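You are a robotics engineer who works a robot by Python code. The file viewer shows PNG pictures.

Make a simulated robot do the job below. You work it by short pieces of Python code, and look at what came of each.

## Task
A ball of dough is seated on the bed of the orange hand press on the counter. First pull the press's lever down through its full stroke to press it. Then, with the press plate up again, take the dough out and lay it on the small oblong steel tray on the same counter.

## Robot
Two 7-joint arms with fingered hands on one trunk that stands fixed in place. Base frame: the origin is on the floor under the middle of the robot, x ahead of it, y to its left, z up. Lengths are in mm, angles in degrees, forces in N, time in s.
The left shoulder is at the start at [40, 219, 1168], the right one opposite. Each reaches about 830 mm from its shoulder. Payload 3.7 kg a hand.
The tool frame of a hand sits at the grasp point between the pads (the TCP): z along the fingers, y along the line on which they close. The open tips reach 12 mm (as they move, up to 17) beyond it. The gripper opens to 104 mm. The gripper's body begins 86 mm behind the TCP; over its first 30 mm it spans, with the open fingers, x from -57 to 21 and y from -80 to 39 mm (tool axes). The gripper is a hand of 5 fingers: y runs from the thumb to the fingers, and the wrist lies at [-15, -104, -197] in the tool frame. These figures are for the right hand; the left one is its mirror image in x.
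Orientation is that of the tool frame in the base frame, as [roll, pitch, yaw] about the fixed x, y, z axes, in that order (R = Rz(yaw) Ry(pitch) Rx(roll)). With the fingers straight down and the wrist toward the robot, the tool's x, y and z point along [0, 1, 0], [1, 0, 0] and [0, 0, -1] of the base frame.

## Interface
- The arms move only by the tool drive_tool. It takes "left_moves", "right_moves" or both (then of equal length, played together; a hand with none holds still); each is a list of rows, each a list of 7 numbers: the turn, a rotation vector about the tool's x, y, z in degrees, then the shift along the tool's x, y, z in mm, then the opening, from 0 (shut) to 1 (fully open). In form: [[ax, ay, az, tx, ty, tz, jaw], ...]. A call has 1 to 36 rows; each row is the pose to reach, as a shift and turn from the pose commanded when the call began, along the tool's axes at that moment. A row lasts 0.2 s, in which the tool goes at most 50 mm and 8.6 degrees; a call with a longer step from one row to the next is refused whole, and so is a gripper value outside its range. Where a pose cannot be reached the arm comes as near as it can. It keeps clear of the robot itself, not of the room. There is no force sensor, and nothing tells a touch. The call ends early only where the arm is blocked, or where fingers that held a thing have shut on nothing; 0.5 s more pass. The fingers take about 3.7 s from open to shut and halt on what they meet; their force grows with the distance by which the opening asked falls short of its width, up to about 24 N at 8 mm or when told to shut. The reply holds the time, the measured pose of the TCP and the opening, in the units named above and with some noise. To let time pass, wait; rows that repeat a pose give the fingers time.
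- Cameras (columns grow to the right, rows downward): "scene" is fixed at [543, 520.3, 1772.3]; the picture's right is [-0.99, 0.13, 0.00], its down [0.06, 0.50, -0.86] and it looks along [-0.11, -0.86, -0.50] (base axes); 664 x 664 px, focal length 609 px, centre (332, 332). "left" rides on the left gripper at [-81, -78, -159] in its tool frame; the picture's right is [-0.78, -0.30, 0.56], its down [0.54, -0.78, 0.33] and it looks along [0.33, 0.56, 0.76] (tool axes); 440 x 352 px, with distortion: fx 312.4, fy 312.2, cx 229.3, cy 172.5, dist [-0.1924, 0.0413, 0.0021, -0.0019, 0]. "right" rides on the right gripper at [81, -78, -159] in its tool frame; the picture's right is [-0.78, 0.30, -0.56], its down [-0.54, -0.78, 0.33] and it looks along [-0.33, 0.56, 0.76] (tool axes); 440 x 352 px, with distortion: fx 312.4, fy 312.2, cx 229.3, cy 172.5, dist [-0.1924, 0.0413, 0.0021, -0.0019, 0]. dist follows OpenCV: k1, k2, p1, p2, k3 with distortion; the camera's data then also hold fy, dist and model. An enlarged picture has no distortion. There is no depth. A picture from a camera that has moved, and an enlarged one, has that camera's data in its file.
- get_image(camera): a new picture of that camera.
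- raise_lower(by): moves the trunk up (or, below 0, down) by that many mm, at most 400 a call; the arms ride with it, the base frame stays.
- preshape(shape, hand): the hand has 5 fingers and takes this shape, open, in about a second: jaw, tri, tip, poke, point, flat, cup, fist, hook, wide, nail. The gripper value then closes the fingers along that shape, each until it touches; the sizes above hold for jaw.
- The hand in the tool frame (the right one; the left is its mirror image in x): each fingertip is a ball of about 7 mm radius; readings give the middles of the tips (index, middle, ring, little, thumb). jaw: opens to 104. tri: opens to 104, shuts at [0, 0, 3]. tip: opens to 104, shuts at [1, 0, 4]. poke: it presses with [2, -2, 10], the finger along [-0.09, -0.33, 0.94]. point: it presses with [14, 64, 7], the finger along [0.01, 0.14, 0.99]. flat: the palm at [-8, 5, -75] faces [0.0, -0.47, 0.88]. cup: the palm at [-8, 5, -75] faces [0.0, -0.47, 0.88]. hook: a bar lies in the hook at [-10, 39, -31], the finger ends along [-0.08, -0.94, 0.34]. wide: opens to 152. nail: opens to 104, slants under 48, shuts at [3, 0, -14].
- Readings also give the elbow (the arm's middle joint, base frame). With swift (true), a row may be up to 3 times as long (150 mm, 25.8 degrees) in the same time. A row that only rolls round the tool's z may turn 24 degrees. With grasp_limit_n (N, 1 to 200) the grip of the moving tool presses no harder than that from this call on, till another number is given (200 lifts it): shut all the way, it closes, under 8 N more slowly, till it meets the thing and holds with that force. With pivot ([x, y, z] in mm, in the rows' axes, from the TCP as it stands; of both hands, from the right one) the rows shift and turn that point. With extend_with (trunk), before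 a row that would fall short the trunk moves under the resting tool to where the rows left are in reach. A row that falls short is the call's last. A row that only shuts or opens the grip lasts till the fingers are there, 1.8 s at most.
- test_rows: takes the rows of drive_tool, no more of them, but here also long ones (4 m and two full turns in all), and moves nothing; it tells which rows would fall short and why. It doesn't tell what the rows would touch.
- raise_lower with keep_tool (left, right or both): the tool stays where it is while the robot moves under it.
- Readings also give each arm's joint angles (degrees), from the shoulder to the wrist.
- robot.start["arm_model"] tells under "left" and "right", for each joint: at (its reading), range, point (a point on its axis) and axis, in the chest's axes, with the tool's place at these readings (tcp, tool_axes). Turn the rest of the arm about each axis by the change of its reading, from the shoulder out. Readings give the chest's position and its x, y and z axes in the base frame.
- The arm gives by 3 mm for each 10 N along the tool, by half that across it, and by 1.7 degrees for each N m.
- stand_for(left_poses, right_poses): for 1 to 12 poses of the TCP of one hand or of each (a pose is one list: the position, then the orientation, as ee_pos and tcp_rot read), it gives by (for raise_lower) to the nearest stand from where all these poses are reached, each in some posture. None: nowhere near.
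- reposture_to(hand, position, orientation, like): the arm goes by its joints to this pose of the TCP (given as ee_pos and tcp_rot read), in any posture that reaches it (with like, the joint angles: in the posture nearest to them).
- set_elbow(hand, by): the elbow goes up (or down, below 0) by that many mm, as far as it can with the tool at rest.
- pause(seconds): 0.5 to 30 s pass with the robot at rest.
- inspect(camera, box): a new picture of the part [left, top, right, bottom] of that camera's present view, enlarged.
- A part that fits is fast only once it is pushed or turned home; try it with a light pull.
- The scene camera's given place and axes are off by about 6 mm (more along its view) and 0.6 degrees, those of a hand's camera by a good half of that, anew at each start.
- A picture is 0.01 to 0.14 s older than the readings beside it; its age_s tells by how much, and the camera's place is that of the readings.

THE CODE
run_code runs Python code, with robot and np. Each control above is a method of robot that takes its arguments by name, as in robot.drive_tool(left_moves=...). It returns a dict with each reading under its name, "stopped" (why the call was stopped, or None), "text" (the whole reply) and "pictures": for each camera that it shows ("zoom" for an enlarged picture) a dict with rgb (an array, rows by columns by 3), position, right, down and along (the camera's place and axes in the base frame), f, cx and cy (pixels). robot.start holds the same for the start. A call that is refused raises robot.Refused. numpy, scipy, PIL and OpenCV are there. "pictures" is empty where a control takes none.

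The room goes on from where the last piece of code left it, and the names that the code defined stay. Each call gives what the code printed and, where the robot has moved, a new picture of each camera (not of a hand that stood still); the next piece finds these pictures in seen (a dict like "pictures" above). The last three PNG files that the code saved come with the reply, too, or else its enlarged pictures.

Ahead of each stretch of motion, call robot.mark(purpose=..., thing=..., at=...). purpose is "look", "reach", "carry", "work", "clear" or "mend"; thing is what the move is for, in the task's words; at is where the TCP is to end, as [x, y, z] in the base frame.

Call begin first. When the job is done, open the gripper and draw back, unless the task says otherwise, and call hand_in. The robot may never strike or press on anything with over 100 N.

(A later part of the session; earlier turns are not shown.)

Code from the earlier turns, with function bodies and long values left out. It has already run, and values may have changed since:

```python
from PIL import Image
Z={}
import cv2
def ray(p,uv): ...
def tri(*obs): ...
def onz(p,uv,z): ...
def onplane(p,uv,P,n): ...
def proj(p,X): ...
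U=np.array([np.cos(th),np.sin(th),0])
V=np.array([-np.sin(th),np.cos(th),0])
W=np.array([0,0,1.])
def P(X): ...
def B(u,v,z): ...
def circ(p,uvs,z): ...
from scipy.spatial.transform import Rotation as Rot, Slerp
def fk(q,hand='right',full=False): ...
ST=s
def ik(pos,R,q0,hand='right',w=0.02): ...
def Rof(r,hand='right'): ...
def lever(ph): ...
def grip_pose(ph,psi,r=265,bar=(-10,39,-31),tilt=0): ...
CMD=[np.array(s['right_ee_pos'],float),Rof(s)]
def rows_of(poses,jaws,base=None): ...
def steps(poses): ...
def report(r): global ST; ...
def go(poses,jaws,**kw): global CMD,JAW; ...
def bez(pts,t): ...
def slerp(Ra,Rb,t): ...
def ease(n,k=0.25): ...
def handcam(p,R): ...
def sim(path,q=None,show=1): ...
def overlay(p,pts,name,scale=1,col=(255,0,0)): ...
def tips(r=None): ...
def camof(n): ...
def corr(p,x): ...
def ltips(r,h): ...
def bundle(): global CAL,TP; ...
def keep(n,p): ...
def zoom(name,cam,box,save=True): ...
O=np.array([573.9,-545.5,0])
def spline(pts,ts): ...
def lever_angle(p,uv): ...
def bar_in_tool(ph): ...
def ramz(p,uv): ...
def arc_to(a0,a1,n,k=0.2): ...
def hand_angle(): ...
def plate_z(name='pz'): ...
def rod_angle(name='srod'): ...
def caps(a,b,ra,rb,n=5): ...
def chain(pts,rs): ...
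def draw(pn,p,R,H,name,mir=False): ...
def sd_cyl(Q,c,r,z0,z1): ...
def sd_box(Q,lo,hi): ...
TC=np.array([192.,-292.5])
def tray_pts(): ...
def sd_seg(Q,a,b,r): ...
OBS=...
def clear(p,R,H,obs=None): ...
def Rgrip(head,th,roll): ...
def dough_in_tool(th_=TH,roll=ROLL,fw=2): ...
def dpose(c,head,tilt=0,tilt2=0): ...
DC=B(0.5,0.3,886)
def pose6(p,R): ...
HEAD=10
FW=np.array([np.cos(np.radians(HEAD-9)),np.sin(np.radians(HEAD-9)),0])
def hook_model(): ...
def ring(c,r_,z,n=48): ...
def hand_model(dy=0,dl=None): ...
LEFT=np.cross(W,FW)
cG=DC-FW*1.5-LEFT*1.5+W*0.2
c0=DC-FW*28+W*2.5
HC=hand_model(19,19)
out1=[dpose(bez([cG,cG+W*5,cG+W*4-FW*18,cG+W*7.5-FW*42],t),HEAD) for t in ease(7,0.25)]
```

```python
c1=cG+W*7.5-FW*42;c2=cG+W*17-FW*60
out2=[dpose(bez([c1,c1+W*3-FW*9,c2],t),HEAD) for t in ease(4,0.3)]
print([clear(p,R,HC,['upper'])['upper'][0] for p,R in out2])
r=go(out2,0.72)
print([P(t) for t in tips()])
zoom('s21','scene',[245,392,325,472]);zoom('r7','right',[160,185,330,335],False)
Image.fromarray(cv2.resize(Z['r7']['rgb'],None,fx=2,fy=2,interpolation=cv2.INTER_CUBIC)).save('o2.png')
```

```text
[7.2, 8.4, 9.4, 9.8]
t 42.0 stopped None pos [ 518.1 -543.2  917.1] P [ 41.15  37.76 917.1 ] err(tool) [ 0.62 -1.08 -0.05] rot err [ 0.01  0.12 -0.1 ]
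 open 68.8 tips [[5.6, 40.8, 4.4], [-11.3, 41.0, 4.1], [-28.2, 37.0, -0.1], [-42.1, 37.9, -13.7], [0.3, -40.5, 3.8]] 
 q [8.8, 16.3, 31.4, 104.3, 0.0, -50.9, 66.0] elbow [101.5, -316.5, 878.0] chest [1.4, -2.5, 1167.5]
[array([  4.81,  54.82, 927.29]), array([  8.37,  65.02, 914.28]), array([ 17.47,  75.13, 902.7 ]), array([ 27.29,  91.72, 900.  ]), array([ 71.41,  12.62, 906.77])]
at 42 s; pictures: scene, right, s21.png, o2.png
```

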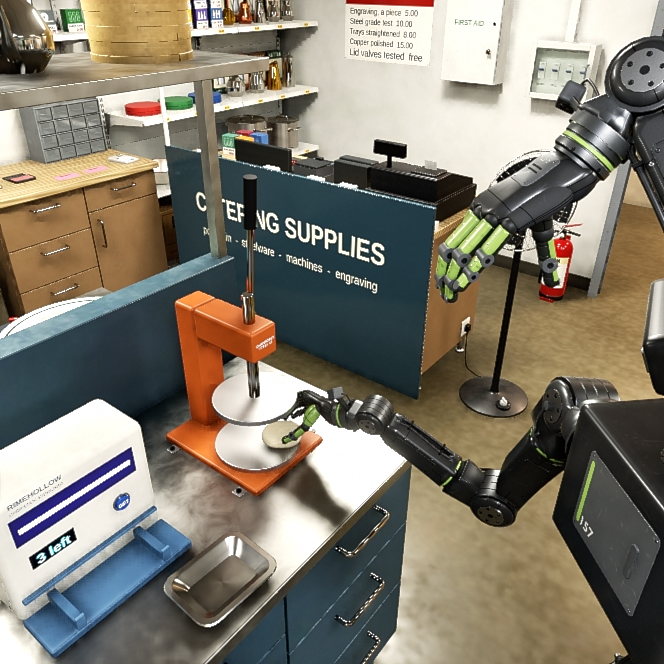

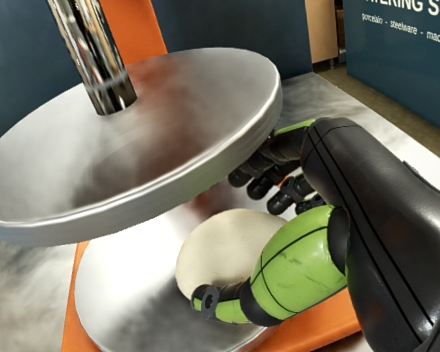

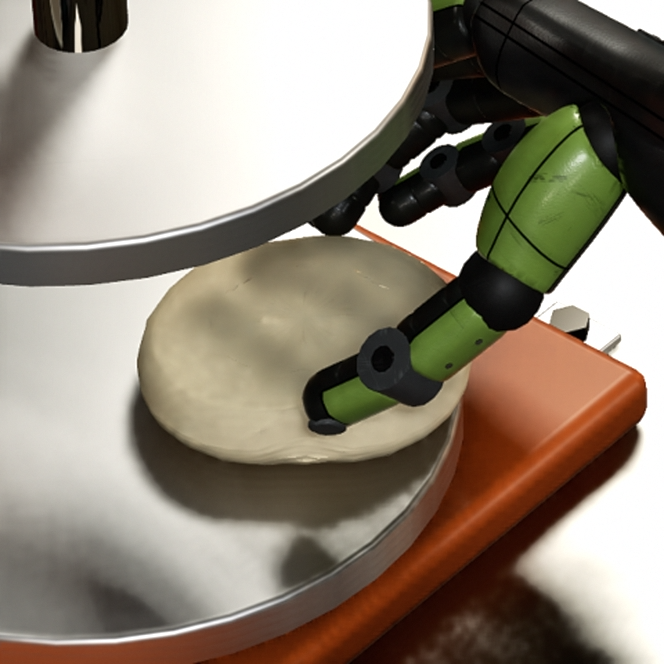

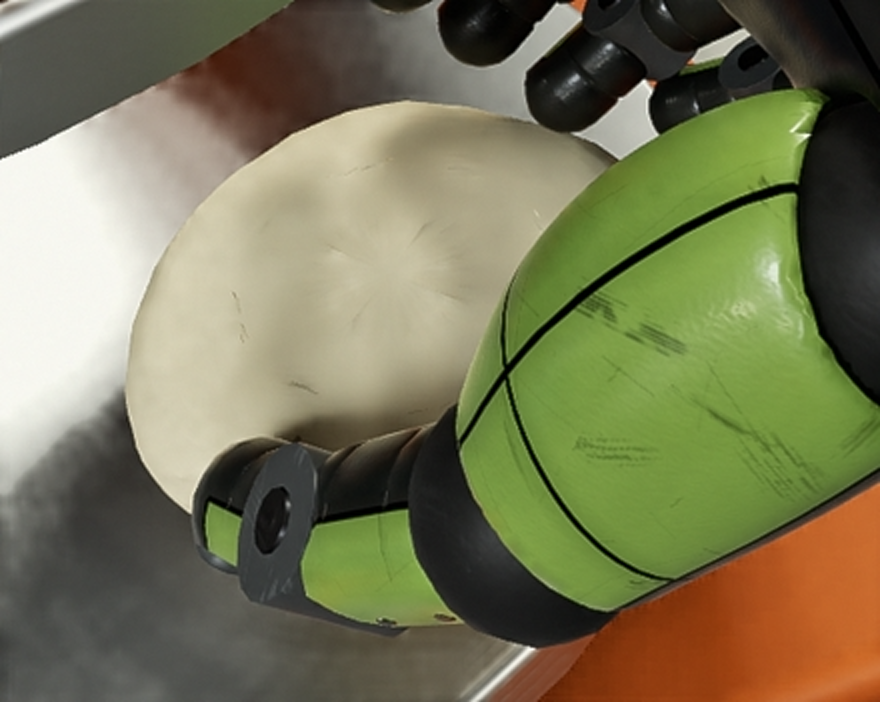

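```python
d21=[(137,362),(150,315),(190,270),(260,245),(330,236),(400,250),(450,280),(468,385),(440,428),(380,455),(300,464),(230,460),(170,430)]
for z in (885,887,889): print(z,circ('s21',d21,z))
d7=np.array([(127,370),(150,270),(220,175),(310,122),(410,101),(520,117),(610,155),(140,455),(185,510)])/2
for z in (885,887,889,891): print(z,circ('r7',d7,z))
X,e=tri(('s21',(318,312)),('r7',(395/2,272/2)));print('top centre',P(X),e)
print('base corner',P(onz('s21',(642,380),866)),'edges',[P(onz('s21',uv,866)) for uv in [(545,315),(365,227),(520,500),(400,610)]])
print('base right edge from R2',[P(onz('R2',np.array(uv)/2,866)) for uv in [(418,246),(465,360),(510,470)]])
print('base FR corner',P(tri(('s12',(292,202)),('R2',(414/2,244/2)))[0]))
def RB(head,beta):
    f=np.array([np.cos(np.radians(head)),np.sin(np.radians(head)),0]);b=np.radians(beta)
    z=np.cos(b)*f-np.sin(b)*W;y=-np.sin(b)*f-np.cos(b)*W
    return np.array([np.cross(y,z),y,z]).T
q0=ST['right_joint angles']
for name,pos,heads in [('side',B(0,95,888),(45,30)),('front',B(95,0,888),(-45,-30)),('tray',B(TC[0],TC[1]+15,875),(42,20,70))]:
    for h_ in heads:
        for beta in (20,35,60):
            R=RB(h_,beta);q,e=ik(pos,R,q0,w=0.03);f=fk(q,full=True)[2]
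            print(name,h_,beta,round(np.degrees(Rot.from_matrix(CMD[1].T@R).magnitude())),q.round(),round(e,1),P(f[3]).round(),P(f[5]).round(),robot.stand_for(right_poses=[pose6(pos,R)])['text'][:30])
```

```text
885 (array([35.64, 41.41, 47.37]), np.float64(1.5768794636493766))
887 (array([37.3 , 39.67, 47.26]), np.float64(1.5733183178005419))
889 (array([38.96, 37.94, 47.15]), np.float64(1.5697571776009696))
885 (array([30.91, 37.4 , 43.89]), np.float64(1.3108982298578056))
887 (array([32.54, 37.4 , 43.38]), np.float64(1.2955727453506185))
889 (array([34.17, 37.41, 42.87]), np.float64(1.2802472590505616))
891 (array([35.8 , 37.41, 42.35]), np.float64(1.2649217593479705))
top centre [ 41.04  39.48 901.95] [0.3, 0.3]
base corner [100.06 104.21 866.  ] edges [array([ 61.64, 109.08, 866.  ]), array([ -3.4 , 107.38, 866.  ]), array([104.96,  46.39, 866.  ]), array([107.54,  -4.9 , 866.  ])]
base right edge from R2 [array([-172.26,  111.43,  866.  ]), array([-25.92, 110.3 , 866.  ]), array([ 54.55, 109.6 , 866.  ])]
base FR corner [-188.16  109.93  861.53]
side 45 20 91 [ 63.  49.  42.  14.  12. -93.  78.] 0.5 [ 302.  190. 1092.] [  16.  244. 1054.] by: None
side 45 35 85 [  60.   42.   36.   30.    5. -100.   84.] 0.1 [ 306.  157. 1068.] [  15.  197. 1087.] by: None
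side 45 60 79 [  64.   36.   24.   33.  -15. -102.   90.] 0.1 [ 306.  115. 1071.] [  15.  103. 1111.] by: None
side 30 20 95 [  46.   37.   51.   49.   16. -102.   96.] 0.0 [ 333.  157. 1008.] [  54.  236. 1054.] by: -100.0
side 30 35 90 [  52.   36.   42.   48.    3. -104.   99.] 0.1 [ 324.  139. 1025.] [  41.  189. 1087.] by: -100.0
side 30 60 87 [  63.   34.   26.   34.  -17. -104.  105.] 0.1 [ 307.  110. 1069.] [  17.   99. 1111.] by: None
front -45 20 132 [ 44. -20.  53. 103. -40. -80. 165.] 0.1 [516. -76. 958.] [ 245.  -15. 1054.] by: 0.0
front -45 35 135 [ 49. -11.  50.  93. -43. -98. 168.] 0.1 [463. -61. 973.] [ 197.  -15. 1087.] by: 0.0
front -45 60 143 [  63.    2.   54.   67.  -49. -115.  172.] 0.1 [ 385.  -38. 1033.] [ 103.  -15. 1111.] by: 0.0
front -30 20 122 [ 43. -17.  56. 106. -29. -86. 147.] 0.0 [504. -63. 951.] [ 243.   24. 1054.] by: 0.0
front -30 35 125 [  48.   -9.   51.   96.  -37. -101.  152.] 0.0 [458. -50. 967.] [ 197.   12. 1087.] by: 0.0
front -30 60 131 [  62.    2.   54.   68.  -51. -115.  156.] 0.1 [ 388.  -39. 1030.] [ 107.  -12. 1111.] by: 0.0
tray 42 20 92 [ 44. -13.  35.  79.  -2. -99. 113.] 0.0 [488. -60. 956.] [ 215. -129. 1041.] by: -100.0
tray 42 35 86 [  50.  -13.   30.   72.  -16. -104.  118.] 0.0 [472. -74. 982.] [ 213. -177. 1074.] by: -100.0
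tray 42 60 80 [  63.   -9.   20.   44.  -28. -109.  129.] 0.1 [ 432.  -89. 1043.] [ 208. -270. 1098.] by: -100.0
tray 20 20 98 [ 41. -23.  35.  88. -15. -89. 131.] 0.0 [541. -81. 954.] [ 269. -148. 1041.] by: 0.0
tray 20 35 95 [ 49. -20.  32.  78. -26. -99. 137.] 0.0 [509. -93. 981.] [ 249. -192. 1074.] by: -100.0
tray 20 60 93 [  65.  -10.   24.   42.  -30. -109.  151.] 0.1 [ 435.  -95. 1050.] [ 209. -276. 1098.] by: None
tray 70 20 90 [  53.   -0.   32.   56.    8. -105.   92.] 0.0 [414. -36. 991.] [ 143. -135. 1041.] by: -100.0
tray 70 35 80 [  56.   -3.   26.   56.   -5. -106.   95.] 0.0 [ 419.  -53. 1005.] [ 163. -179. 1074.] by: -100.0
tray 70 60 69 [  62.   -6.   15.   45.  -24. -107.  102.] 0.1 [ 423.  -80. 1039.] [ 202. -264. 1098.] by: -100.0
at 42 s; pictures: scene
```

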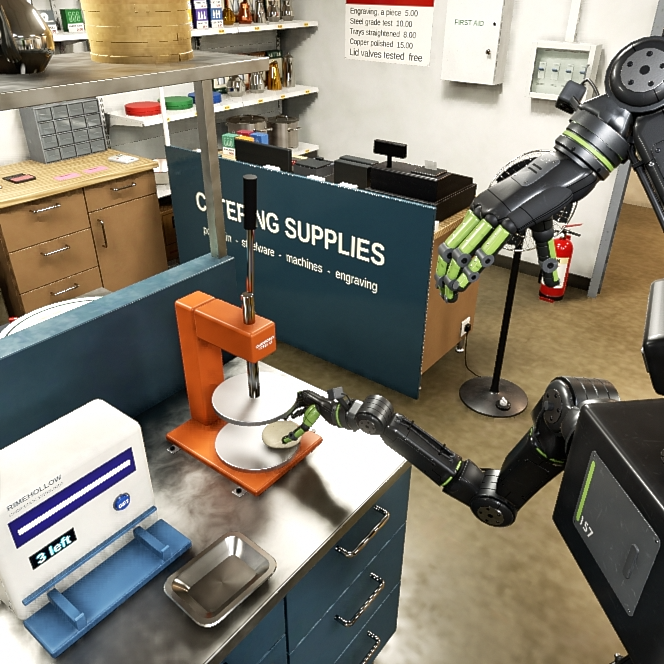

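```python
cD=B(39,40,886.0)
cE=B(80,7,886.0)
robot.mark(purpose='mend',thing='dough',at=[float(x) for x in dpose(cE,HEAD)[0]])
ts=[0.05,0.2,0.45,0.75,0.93,1.0]
lower=[dpose(c2+(cD-c2)*np.array([t,t,max(0,(t-0.2)/0.8)]),HEAD) for t in ts]
jw=[0.79,0.86,0.93,1,1,1]
print([clear(p,R,hand_model(),['upper','lower']) for p,R in lower[-2:]],clear(*dpose(cE,HEAD),hand_model(14),['upper','lower','base']))
r=go(lower,jw)
print([P(t) for t in tips()])
zoom('s22','scene',[235,392,335,492]);
```

```text
[{'upper': (17.9, 'index'), 'lower': (1.2, 'thumb')}, {'upper': (18.9, 'index'), 'lower': (-0.3, 'thumb')}] {'upper': (22.9, 'index'), 'lower': (1.0, 'little'), 'base': (12.0, 'little')}
t 44.0 stopped None pos [ 525.6 -541.4  900.8] P [ 37.11  31.19 900.8 ] err(tool) [ 2.12 -0.84  0.5 ] rot err [-0.04  0.17  0.05]
 open 97.4 tips [[6.3, 58.9, 3.6], [-10.7, 58.3, 4.0], [-27.8, 59.2, 0.3], [-43.1, 57.5, -19.1], [1.0, -60.1, 1.7]] 
 q [9.0, 15.1, 31.0, 101.4, -1.1, -47.5, 66.1] elbow [103.5, -309.3, 871.4] chest [1.2, -2.4, 1167.5]
[array([-13.38,  58.61, 915.66]), array([ -9.53,  67.97, 901.98]), array([ -4.56,  80.63, 890.93]), array([ 10.92,  99.93, 889.97]), array([ 84.04,  -4.27, 888.31])]
at 44 s; pictures: scene, right, s22.png
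```

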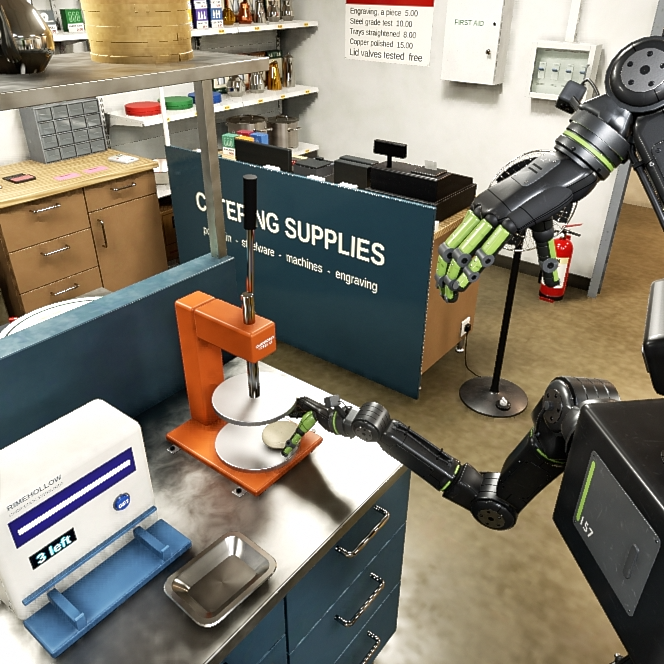

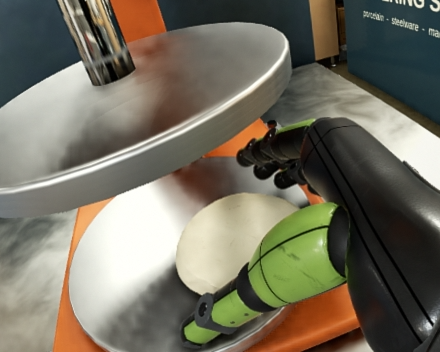

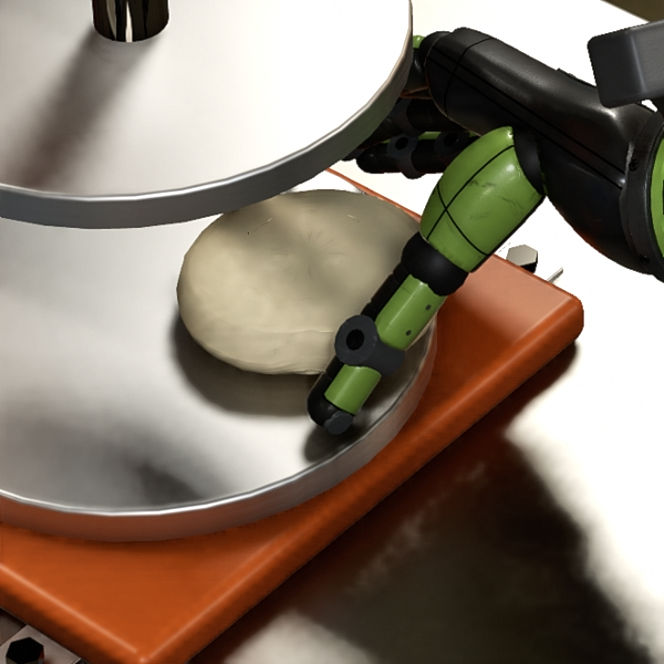

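```python
cE=B(77,8,886.0)
slide=[dpose(cD,HEAD)]+[dpose(cD+(cE-cD)*t,HEAD) for t in ease(7,0.25)]
r=go(slide,0.8)
print([P(t) for t in tips()])
zoom('s23','scene',[235,400,335,500]);zoom('r8','right',[140,150,360,340],False)
Image.fromarray(cv2.resize(Z['r8']['rgb'],None,fx=2,fy=2,interpolation=cv2.INTER_CUBIC)).save('o2.png')
```

```text
t 47.7 stopped None pos [ 520.4 -492.9  900.3] P [ 75.03   0.51 900.3 ] err(tool) [ 0.97 -0.14  0.07] rot err [-0.22 -0.04  0.04]
 open 82.0 tips [[6.5, 48.9, 4.5], [-10.9, 49.3, 3.9], [-27.4, 48.8, 0.3], [-42.6, 49.4, -14.9], [0.6, -49.8, 2.3]] 
 q [4.8, 13.6, 24.0, 108.3, -9.3, -50.8, 76.2] elbow [82.9, -302.2, 868.5] chest [1.3, -2.6, 1168.1]
[array([ 32.06,  21.74, 912.81]), array([ 35.79,  32.51, 899.65]), array([ 41.73,  43.99, 888.77]), array([ 53.05,  62.06, 885.97]), array([113.37, -29.34, 889.15])]
at 48 s; pictures: scene, right, s23.png, o2.png
```

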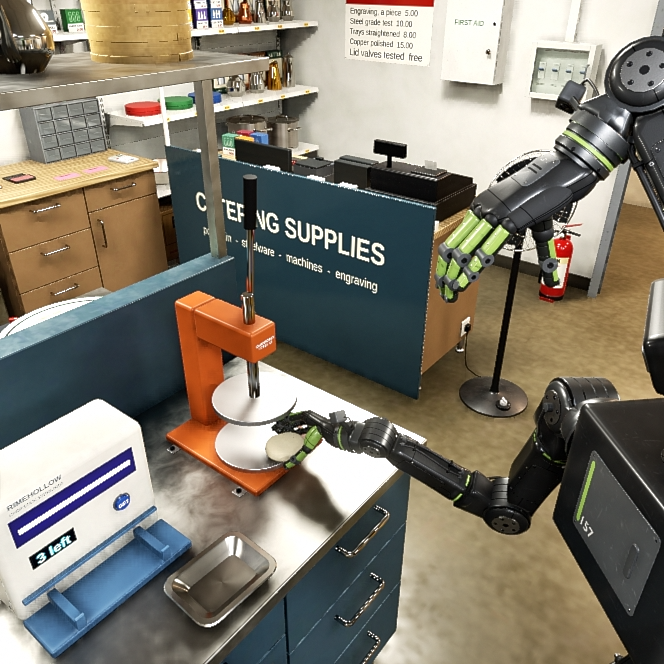

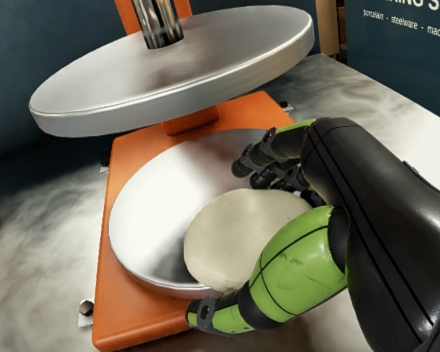

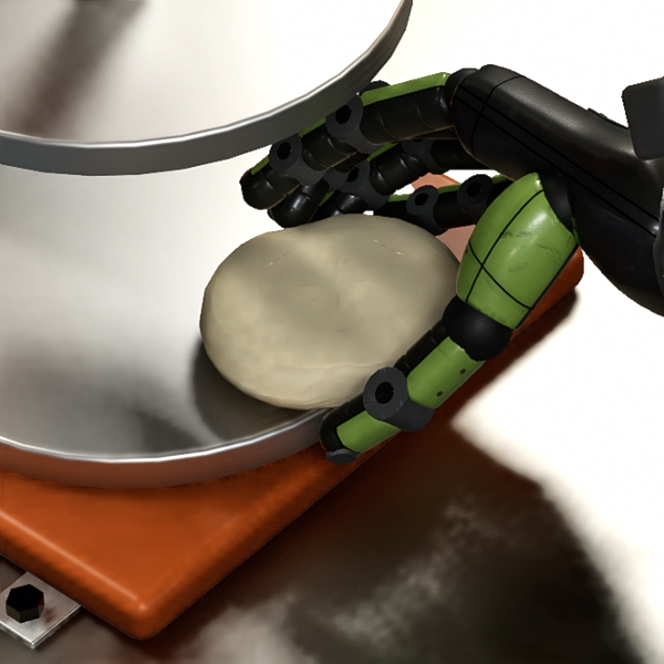

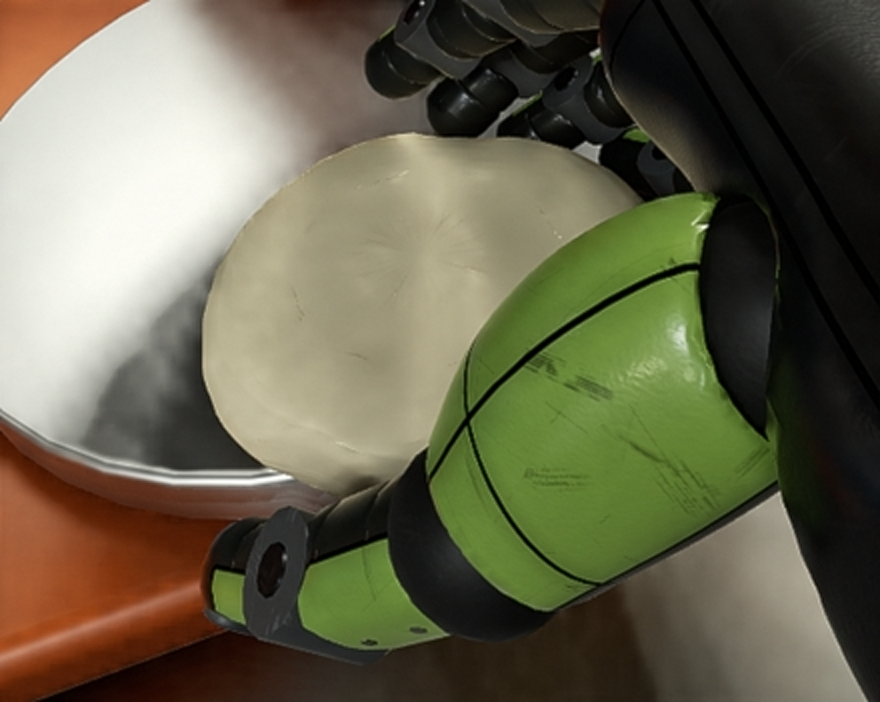

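```python
for a,b in [((328,290),(420,255)),((278,260),(385,180)),((395,245),(558,233)),((307,333),(355,355))]:
    X,e=tri(('s23',a),('r8',np.array(b)/2));print(P(X),e)
d23=[(200,320),(210,280),(245,243),(285,229),(350,214),(400,220),(440,243),(460,268),(400,365),(360,398),(320,410),(270,405),(230,383),(207,355)]
d8=np.array([(202,340),(215,265),(260,205),(330,157),(400,132),(470,138),(540,142),(600,163),(645,203),(400,478),(340,493),(280,473),(235,435),(210,390)])/2
print(np.array([P(onz('s23',uv,888))[:2] for uv in d23]).round().tolist())
print(np.array([P(onz('r8',uv,888))[:2] for uv in d8]).round().tolist())
def topview(pn,z,c=(70,0),half=110,sc=3):
    g=np.mgrid[0:2*half*sc,0:2*half*sc]/sc-half
    X=O+(c[0]+g[0])[...,None]*U+(c[1]+g[1])[...,None]*V+z*W
    uv=proj(pn,X.reshape(-1,3)).reshape(X.shape[:2]+(2,)).astype(np.float32)
    im=cv2.remap(np.ascontiguousarray(Z[pn]['rgb']),uv[...,0],uv[...,1],cv2.INTER_CUBIC)
    for k in range(int(np.ceil((c[0]-half)/20))*20,int(c[0]+half),20):
        y=int((k-c[0]+half)*sc);cv2.line(im,(0,y),(2*half*sc,y),(0,200,255),1);cv2.putText(im,str(k),(2,y-2),0,0.4,(0,90,255),1)
    for k in range(int(np.ceil((c[1]-half)/20))*20,int(c[1]+half),20):
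        x=int((k-c[1]+half)*sc);cv2.line(im,(x,0),(x,2*half*sc),(0,200,255),1);cv2.putText(im,str(k),(x+2,12),0,0.4,(0,90,255),1)
    cv2.circle(im,(int((half-c[1])*sc),int((half-c[0])*sc)),int(93.5*sc),(255,0,0),1)
    return im
Image.fromarray(np.hstack([topview('s23',888),topview('r8',888)])).save('o1.png')
```

```text
[ 65.47  15.28 890.66] [0.1, 0.1]
[ 44.25  14.52 892.55] [0.1, 0.1]
[ 74.67  39.66 896.39] [1.6, 1.6]
[ 74.25  -2.2  885.56] [3.2, 3.2]
[[41.0, -19.0], [30.0, -3.0], [26.0, 18.0], [32.0, 32.0], [44.0, 51.0], [59.0, 59.0], [77.0, 58.0], [91.0, 53.0], [106.0, 5.0], [106.0, -15.0], [100.0, -27.0], [86.0, -35.0], [69.0, -35.0], [54.0, -30.0]]
[[65.0, -29.0], [47.0, -24.0], [34.0, -12.0], [26.0, 6.0], [26.0, 22.0], [36.0, 35.0], [44.0, 48.0], [55.0, 56.0], [69.0, 59.0], [107.0, -1.0], [105.0, -11.0], [98.0, -20.0], [88.0, -26.0], [77.0, -29.0]]
at 48 s; pictures: o1.png
```

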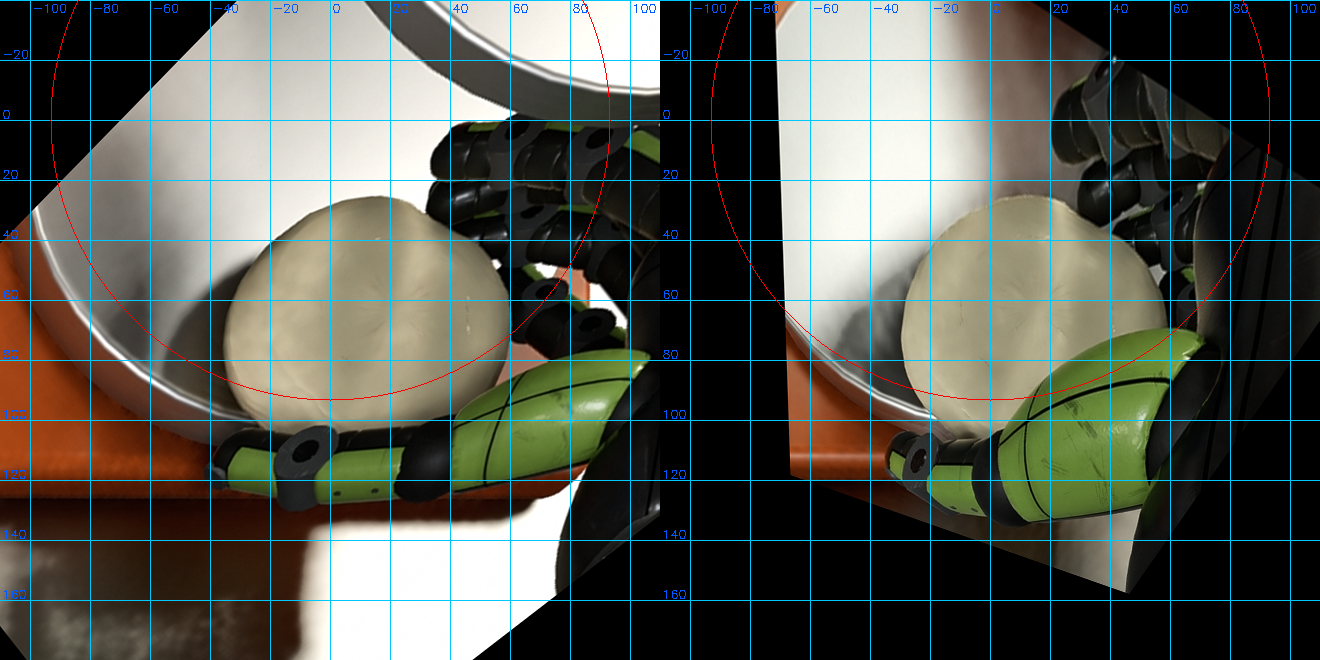

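```python
cF=B(90.5,2,886.0)
robot.mark(purpose='mend',thing='dough',at=[float(x) for x in dpose(cF,HEAD)[0]])
r=go([dpose(cE+(cF-cE)*t,HEAD) for t in ease(4,0.3)],0.8)
print([P(t) for t in tips()])
zoom('s24','scene',[235,400,335,500]);zoom('r9','right',[140,150,360,340],False)
Image.fromarray(cv2.resize(Z['r9']['rgb'],None,fx=2,fy=2,interpolation=cv2.INTER_CUBIC)).save('o2.png')
Image.fromarray(np.hstack([topview('s24',888),topview('r9',888)])).save('o1.png')
```

```text
t 48.8 stopped None pos [ 516.  -477.8  900.9] P [ 88.8   -7.08 900.9 ] err(tool) [ 2.32 -1.13  0.49] rot err [-0.02  0.06  0.07]
 open 82.0 tips [[6.5, 48.9, 4.5], [-10.9, 49.3, 3.9], [-27.4, 48.8, 0.3], [-42.6, 49.4, -14.9], [0.6, -49.8, 2.3]] 
 q [3.9, 11.6, 23.5, 110.8, -11.0, -51.7, 76.2] elbow [79.5, -292.0, 861.4] chest [1.3, -2.3, 1168.1]
[array([ 45.76,  14.06, 913.3 ]), array([ 49.48,  24.81, 900.12]), array([ 55.41,  36.28, 889.22]), array([ 66.68,  54.38, 886.39]), array([127.24, -36.86, 889.87])]
at 49 s; pictures: scene, right, s24.png, o2.png, o1.png
```

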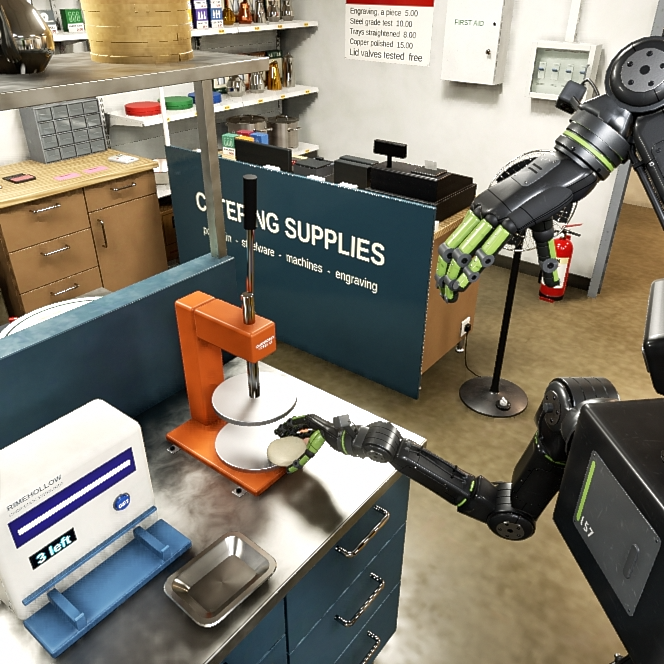

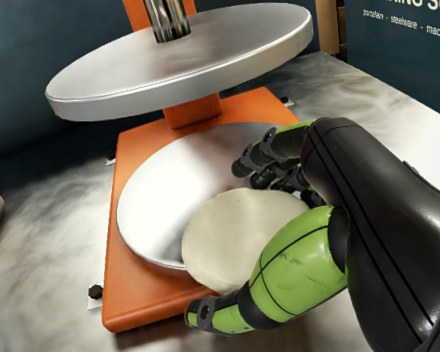

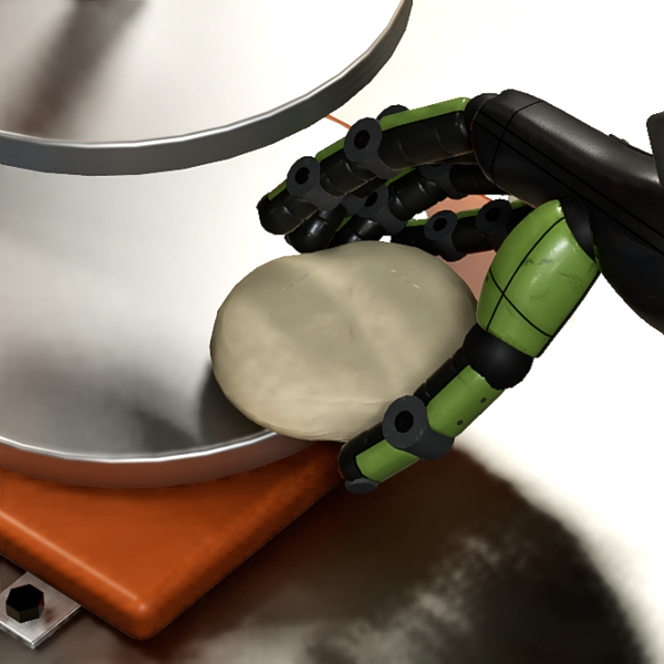

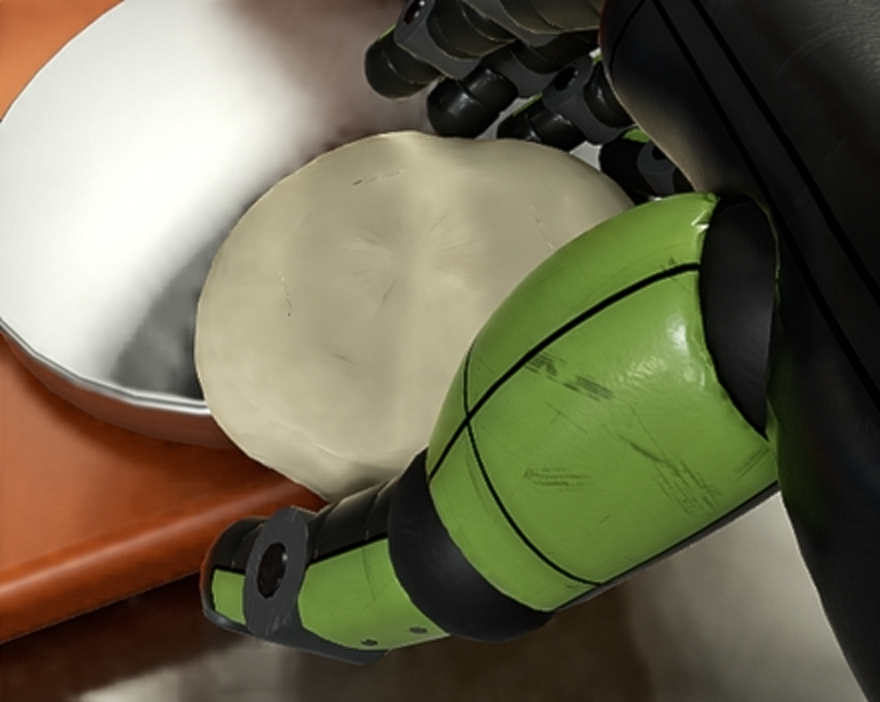

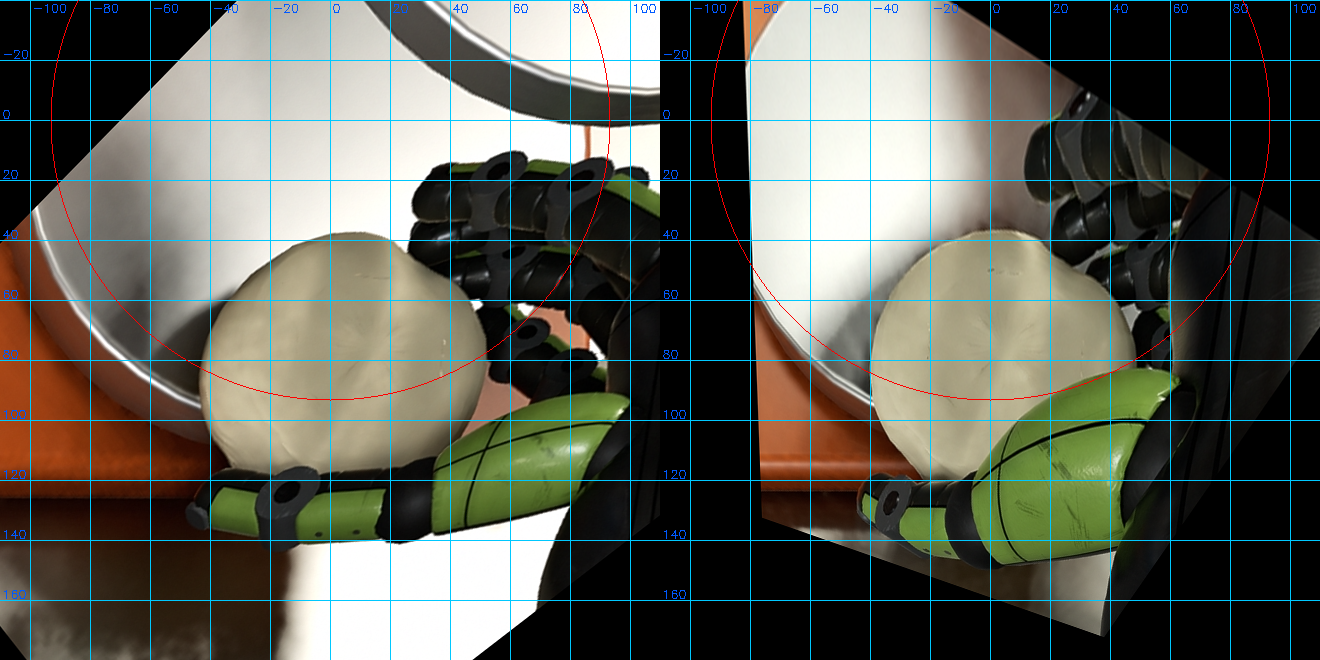

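```python
def rot_about(pts,piv,ang):
    c,s_=np.cos(ang),np.sin(ang);d=np.array(pts,float)-piv
    return piv+np.c_[d[:,0],c*d[:,1]-s_*d[:,2],s_*d[:,1]+c*d[:,2]]
FING={'index':([(13,30,-81),(10,46,-41),(8,54,-16),(6,59,3)],[10,10,9,7.5]),'middle':([(-8,33,-78),(-9,62,-41),(-10,65,-13),(-11,59,4)],[10,10,9,7.5]),
 'ring':([(-28,29,-78),(-28,55,-43),(-28,61,-16),(-28,60,0)],[10,10,9,7.3]),'little':([(-47,20,-82),(-45.5,39,-50),(-44,50,-33),(-43,57,-19)],[10,9,8,7])}
def hand_open(op):
    H=hand_model((104-op)/2);yt=op/2+7.5
    for k,(pts,rs) in FING.items():
        pts=np.array(pts,float);d=pts[3]-pts[0];L=np.hypot(d[1],d[2])
        ang=np.arctan2(d[1],d[2])-np.arcsin((yt-pts[0][1])/L)
        H[k]=np.array(chain(rot_about(pts,pts[0],ang),rs))
    return H
OBS['base']=lambda Q:sd_box(Q,(-185,-110,848),(110,110,867))
OBS['lower']=lambda Q:sd_cyl(Q,(0,0),94,860,878.5)
OBS['dough']=lambda Q:sd_cyl(Q,(80,3),36,887,887)-9
def bpose(ft,head,beta,op):
    R=RB(head,beta);return ft-R@np.array([-6,op/2+7.5,3.5]),R
HB,BETA,OP=-42,38,52
stg=bpose(B(150,4,874),HB,BETA,OP);print(P(stg[0]),clear(*stg,hand_open(OP)))
p_s,R_s=CMD
pmid=p_s-FW*55+W*22
away=[(bez([p_s,p_s-FW*25+W*2,pmid],t),R_s) for t in (0.0,0.1,0.35,0.68,1.0)]
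n=22
tsr=np.r_[ease(n,0.15)]
turn=[(bez([pmid,pmid-FW*60+W*50,B(200,10,970),B(150,4,940),stg[0]],t),slerp(R_s,stg[1],min(1,tr*1.06))) for t,tr in zip(1-(1-np.arange(1,n+1)/n)**1.35,tsr)]
jw=[1.0]*5+list(np.clip(1-(np.arange(1,n+1)-4)/12*0.5,0.5,1))
print(steps(away+turn))
for (p,R),j in zip(away+turn,jw): print(P(p).round(),clear(p,R,hand_open(j*104),['upper','lower','base','counter','dough','head']))
sim(away+turn,show=3)
print(robot.test_rows(right_moves=rows_of(away+turn,jw))['text'])
```

```text
[131.85   9.09 902.55] {'upper': (50.3, 'thumb'), 'lower': (43.5, 'thumb'), 'base': (28.8, 'index'), 'col': (205.9, 'thumb'), 'head': (138.8, 'wrist'), 'counter': (12.6, 'middle'), 'tray': (165.8, 'little'), 'machine': (260.8, 'little'), 'blue': (238.1, 'little'), 'dough': (18.1, 'middle'), 'lever': (228.0, 'wrist')}
(np.float64(21.66316713317795), np.float64(7.584334939321468))
[ 89.  -5. 900.] {'upper': (26.0, 'index'), 'lower': (4.0, 'ring'), 'base': (15.5, 'ring'), 'counter': (27.7, 'thumb'), 'dough': (1.4, 'ring'), 'head': (152.9, 'index')}
[ 92.  -1. 900.] {'upper': (28.3, 'index'), 'lower': (4.5, 'ring'), 'base': (16.0, 'ring'), 'counter': (28.2, 'thumb'), 'dough': (2.4, 'ring'), 'head': (153.9, 'index')}
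[101.   8. 903.] {'upper': (32.2, 'index'), 'lower': (7.6, 'ring'), 'base': (19.1, 'ring'), 'counter': (31.3, 'thumb'), 'dough': (6.1, 'middle'), 'head': (155.3, 'index')}
[114.  21. 911.] {'upper': (35.3, 'index'), 'lower': (16.2, 'ring'), 'base': (26.5, 'ring'), 'counter': (38.7, 'thumb'), 'dough': (16.5, 'middle'), 'head': (156.2, 'index')}
[127.  35. 922.] {'upper': (37.4, 'index'), 'lower': (34.9, 'ring'), 'base': (37.5, 'ring'), 'counter': (49.7, 'thumb'), 'dough': (32.5, 'middle'), 'head': (155.0, 'index')}
[137.  43. 933.] {'upper': (38.1, 'index'), 'lower': (51.5, 'ring'), 'base': (47.6, 'ring'), 'counter': (61.4, 'thumb'), 'dough': (46.5, 'middle'), 'head': (152.5, 'index')}
[146.  47. 941.] {'upper': (41.2, 'index'), 'lower': (64.2, 'ring'), 'base': (53.8, 'ring'), 'counter': (70.8, 'ring'), 'dough': (56.7, 'middle'), 'head': (153.4, 'index')}
[153.  48. 948.] {'upper': (47.7, 'index'), 'lower': (73.7, 'middle'), 'base': (56.8, 'ring'), 'counter': (72.5, 'little'), 'dough': (63.5, 'middle'), 'head': (157.3, 'index')}
[160.  47. 953.] {'upper': (56.2, 'index'), 'lower': (79.8, 'middle'), 'base': (58.9, 'ring'), 'counter': (71.0, 'little'), 'dough': (67.6, 'middle'), 'head': (163.4, 'index')}
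[165.  44. 956.] {'upper': (63.8, 'index'), 'lower': (83.3, 'middle'), 'base': (61.4, 'ring'), 'counter': (67.6, 'little'), 'dough': (68.2, 'middle'), 'head': (170.4, 'index')}
[168.  40. 958.] {'upper': (70.3, 'index'), 'lower': (85.2, 'middle'), 'base': (64.3, 'ring'), 'counter': (63.7, 'little'), 'dough': (67.3, 'middle'), 'head': (177.6, 'index')}
[170.  35. 958.] {'upper': (75.9, 'index'), 'lower': (85.8, 'middle'), 'base': (67.0, 'ring'), 'counter': (59.5, 'little'), 'dough': (65.1, 'middle'), 'head': (184.7, 'index')}
[171.  31. 957.] {'upper': (80.7, 'index'), 'lower': (85.3, 'middle'), 'base': (69.2, 'ring'), 'counter': (55.3, 'little'), 'dough': (62.1, 'middle'), 'head': (191.6, 'index')}
[171.  26. 955.] {'upper': (82.8, 'thumb'), 'lower': (83.9, 'middle'), 'base': (68.7, 'middle'), 'counter': (51.3, 'little'), 'dough': (58.5, 'middle'), 'head': (186.8, 'thumb')}
[169.  22. 953.] {'upper': (76.2, 'thumb'), 'lower': (81.8, 'middle'), 'base': (67.5, 'middle'), 'counter': (47.5, 'little'), 'dough': (54.5, 'middle'), 'head': (182.0, 'thumb')}
[167.  18. 949.] {'upper': (69.3, 'thumb'), 'lower': (78.7, 'index'), 'base': (65.7, 'middle'), 'counter': (44.2, 'little'), 'dough': (50.1, 'middle'), 'head': (177.9, 'thumb')}
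[164.  15. 945.] {'upper': (62.5, 'thumb'), 'lower': (74.7, 'index'), 'base': (63.2, 'middle'), 'counter': (41.4, 'little'), 'dough': (45.7, 'middle'), 'head': (174.9, 'thumb')}
[160.  13. 941.] {'upper': (56.2, 'thumb'), 'lower': (70.5, 'index'), 'base': (59.2, 'index'), 'counter': (38.6, 'ring'), 'dough': (41.2, 'middle'), 'head': (173.0, 'thumb')}
[156.  11. 936.] {'upper': (51.0, 'thumb'), 'lower': (66.2, 'index'), 'base': (55.0, 'index'), 'counter': (35.8, 'ring'), 'dough': (36.2, 'index'), 'head': (167.7, 'cam')}
[152.   9. 932.] {'upper': (47.4, 'thumb'), 'lower': (61.9, 'index'), 'base': (50.6, 'index'), 'counter': (33.5, 'ring'), 'dough': (31.3, 'index'), 'head': (162.1, 'cam')}
[148.   8. 927.] {'upper': (46.0, 'thumb'), 'lower': (57.8, 'index'), 'base': (46.2, 'index'), 'counter': (31.7, 'ring'), 'dough': (26.7, 'index'), 'head': (157.7, 'cam')}
[144.   8. 922.] {'upper': (44.8, 'thumb'), 'lower': (54.7, 'index'), 'base': (42.1, 'index'), 'counter': (28.7, 'ring'), 'dough': (23.6, 'index'), 'head': (154.9, 'cam')}
[141.   8. 917.] {'upper': (45.2, 'thumb'), 'lower': (52.3, 'index'), 'base': (38.7, 'index'), 'counter': (25.0, 'middle'), 'dough': (21.4, 'index'), 'head': (154.0, 'cam')}
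[138.   8. 912.] {'upper': (46.2, 'thumb'), 'lower': (50.5, 'index'), 'base': (36.0, 'index'), 'counter': (22.0, 'middle'), 'dough': (20.2, 'index'), 'head': (147.1, 'wrist')}
[135.   8. 908.] {'upper': (47.8, 'thumb'), 'lower': (48.3, 'middle'), 'base': (32.9, 'index'), 'counter': (18.4, 'middle'), 'dough': (18.9, 'middle'), 'head': (141.8, 'wrist')}
[133.   9. 905.] {'upper': (49.3, 'thumb'), 'lower': (46.1, 'thumb'), 'base': (30.3, 'index'), 'counter': (14.9, 'middle'), 'dough': (18.2, 'middle'), 'head': (139.9, 'wrist')}
[132.   9. 903.] {'upper': (50.3, 'thumb'), 'lower': (43.5, 'thumb'), 'base': (28.8, 'index'), 'counter': (12.6, 'middle'), 'dough': (18.1, 'middle'), 'head': (138.8, 'wrist')}
1 [ 89.  -5. 900.] [  4.  12.  24. 111. -10. -51.  76.] 0.0 elbow [530. 170. 862.] wrist [286.  60. 983.]
4 [114.  21. 911.] [ -2.  12.  26. 118.  -7. -54.  75.] 0.0 elbow [549. 195. 860.] wrist [311.  86. 994.]
7 [146.  47. 941.] [ -5.  11.  30. 129.  -5. -63.  77.] 0.0 elbow [565. 201. 859.] wrist [ 345.  105. 1026.]
10 [165.  44. 956.] [  4.  -0.  29. 133. -19. -76.  86.] 0.0 elbow [573. 122. 853.] wrist [ 365.   69. 1053.]
13 [171.  31. 957.] [ 15. -10.  27. 131. -36. -85.  99.] 0.0 elbow [571.  43. 870.] wrist [ 361.   25. 1075.]
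16 [167.  18. 949.] [ 26. -16.  30. 125. -46. -92. 114.] 0.0 elbow [557. -15. 898.] wrist [ 337.   -7. 1092.]
19 [156.  11. 936.] [ 36. -18.  36. 116. -51. -97. 131.] 0.0 elbow [533. -52. 930.] wrist [ 299.  -22. 1105.]
22 [144.   8. 922.] [  45.  -17.   45.  108.  -51. -102.  147.] 0.0 elbow [503. -74. 963.] wrist [ 258.  -17. 1113.]
25 [135.   8. 908.] [  52.  -16.   53.  103.  -49. -104.  158.] 0.0 elbow [479. -81. 985.] wrist [ 227.   -2. 1112.]
27 [132.   9. 903.] [  51.  -15.   53.  102.  -48. -103.  159.] 0.0 elbow [479. -79. 984.] wrist [ 224.   -1. 1106.]
every row is in reach
right fingertips at the last pose, as now bent (base frame): [[451.0, -444.0, 863.0], [462.0, -431.0, 863.0], [471.0, -417.0, 865.0], [472.0, -398.0, 874.0], [499.0, -480.0, 941.0]]
at 49 s; pictures: scene
```

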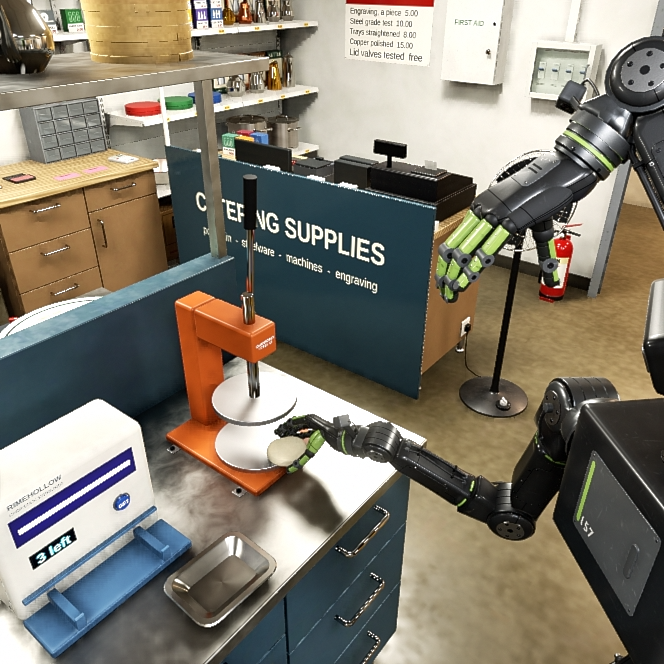

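```python
robot.mark(purpose='mend',thing='dough',at=[float(x) for x in stg[0]])
r=go(away+turn,jw)
print([P(t) for t in tips()])
zoom('s25','scene',[235,390,355,510]);zoom('r10','right',[120,130,360,340],False)
Image.fromarray(cv2.resize(Z['r10']['rgb'],None,fx=2,fy=2,interpolation=cv2.INTER_CUBIC)).save('o2.png')
Image.fromarray(np.hstack([topview('s25',887,(90,0)),topview('r10',887,(90,0))])).save('o1.png')
```

```text
t 55.7 stopped None pos [ 476.3 -457.2  902.7] P [131.46   6.35 902.7 ] err(tool) [-2.72 -0.44  0.33] rot err [-0.2  -0.22 -0.04]
 open 51.1 tips [[6.3, 33.3, 3.3], [-10.3, 33.0, 3.7], [-26.4, 34.8, 0.6], [-41.5, 35.2, -12.6], [-0.4, -32.5, 2.7]] 
 q [40.6, -4.7, 37.4, 102.1, -32.0, -114.0, 171.8] elbow [259.2, -205.1, 936.1] chest [1.5, -1.7, 1167.9]
[array([149.1 ,  13.56, 874.48]), array([149.5 ,  -3.04, 874.5 ]), array([153.91, -18.92, 875.03]), array([165.33, -33.41, 882.9 ]), array([109.29,   4.79, 926.57])]
at 56 s; pictures: scene, right, s25.png, o2.png, o1.png
```

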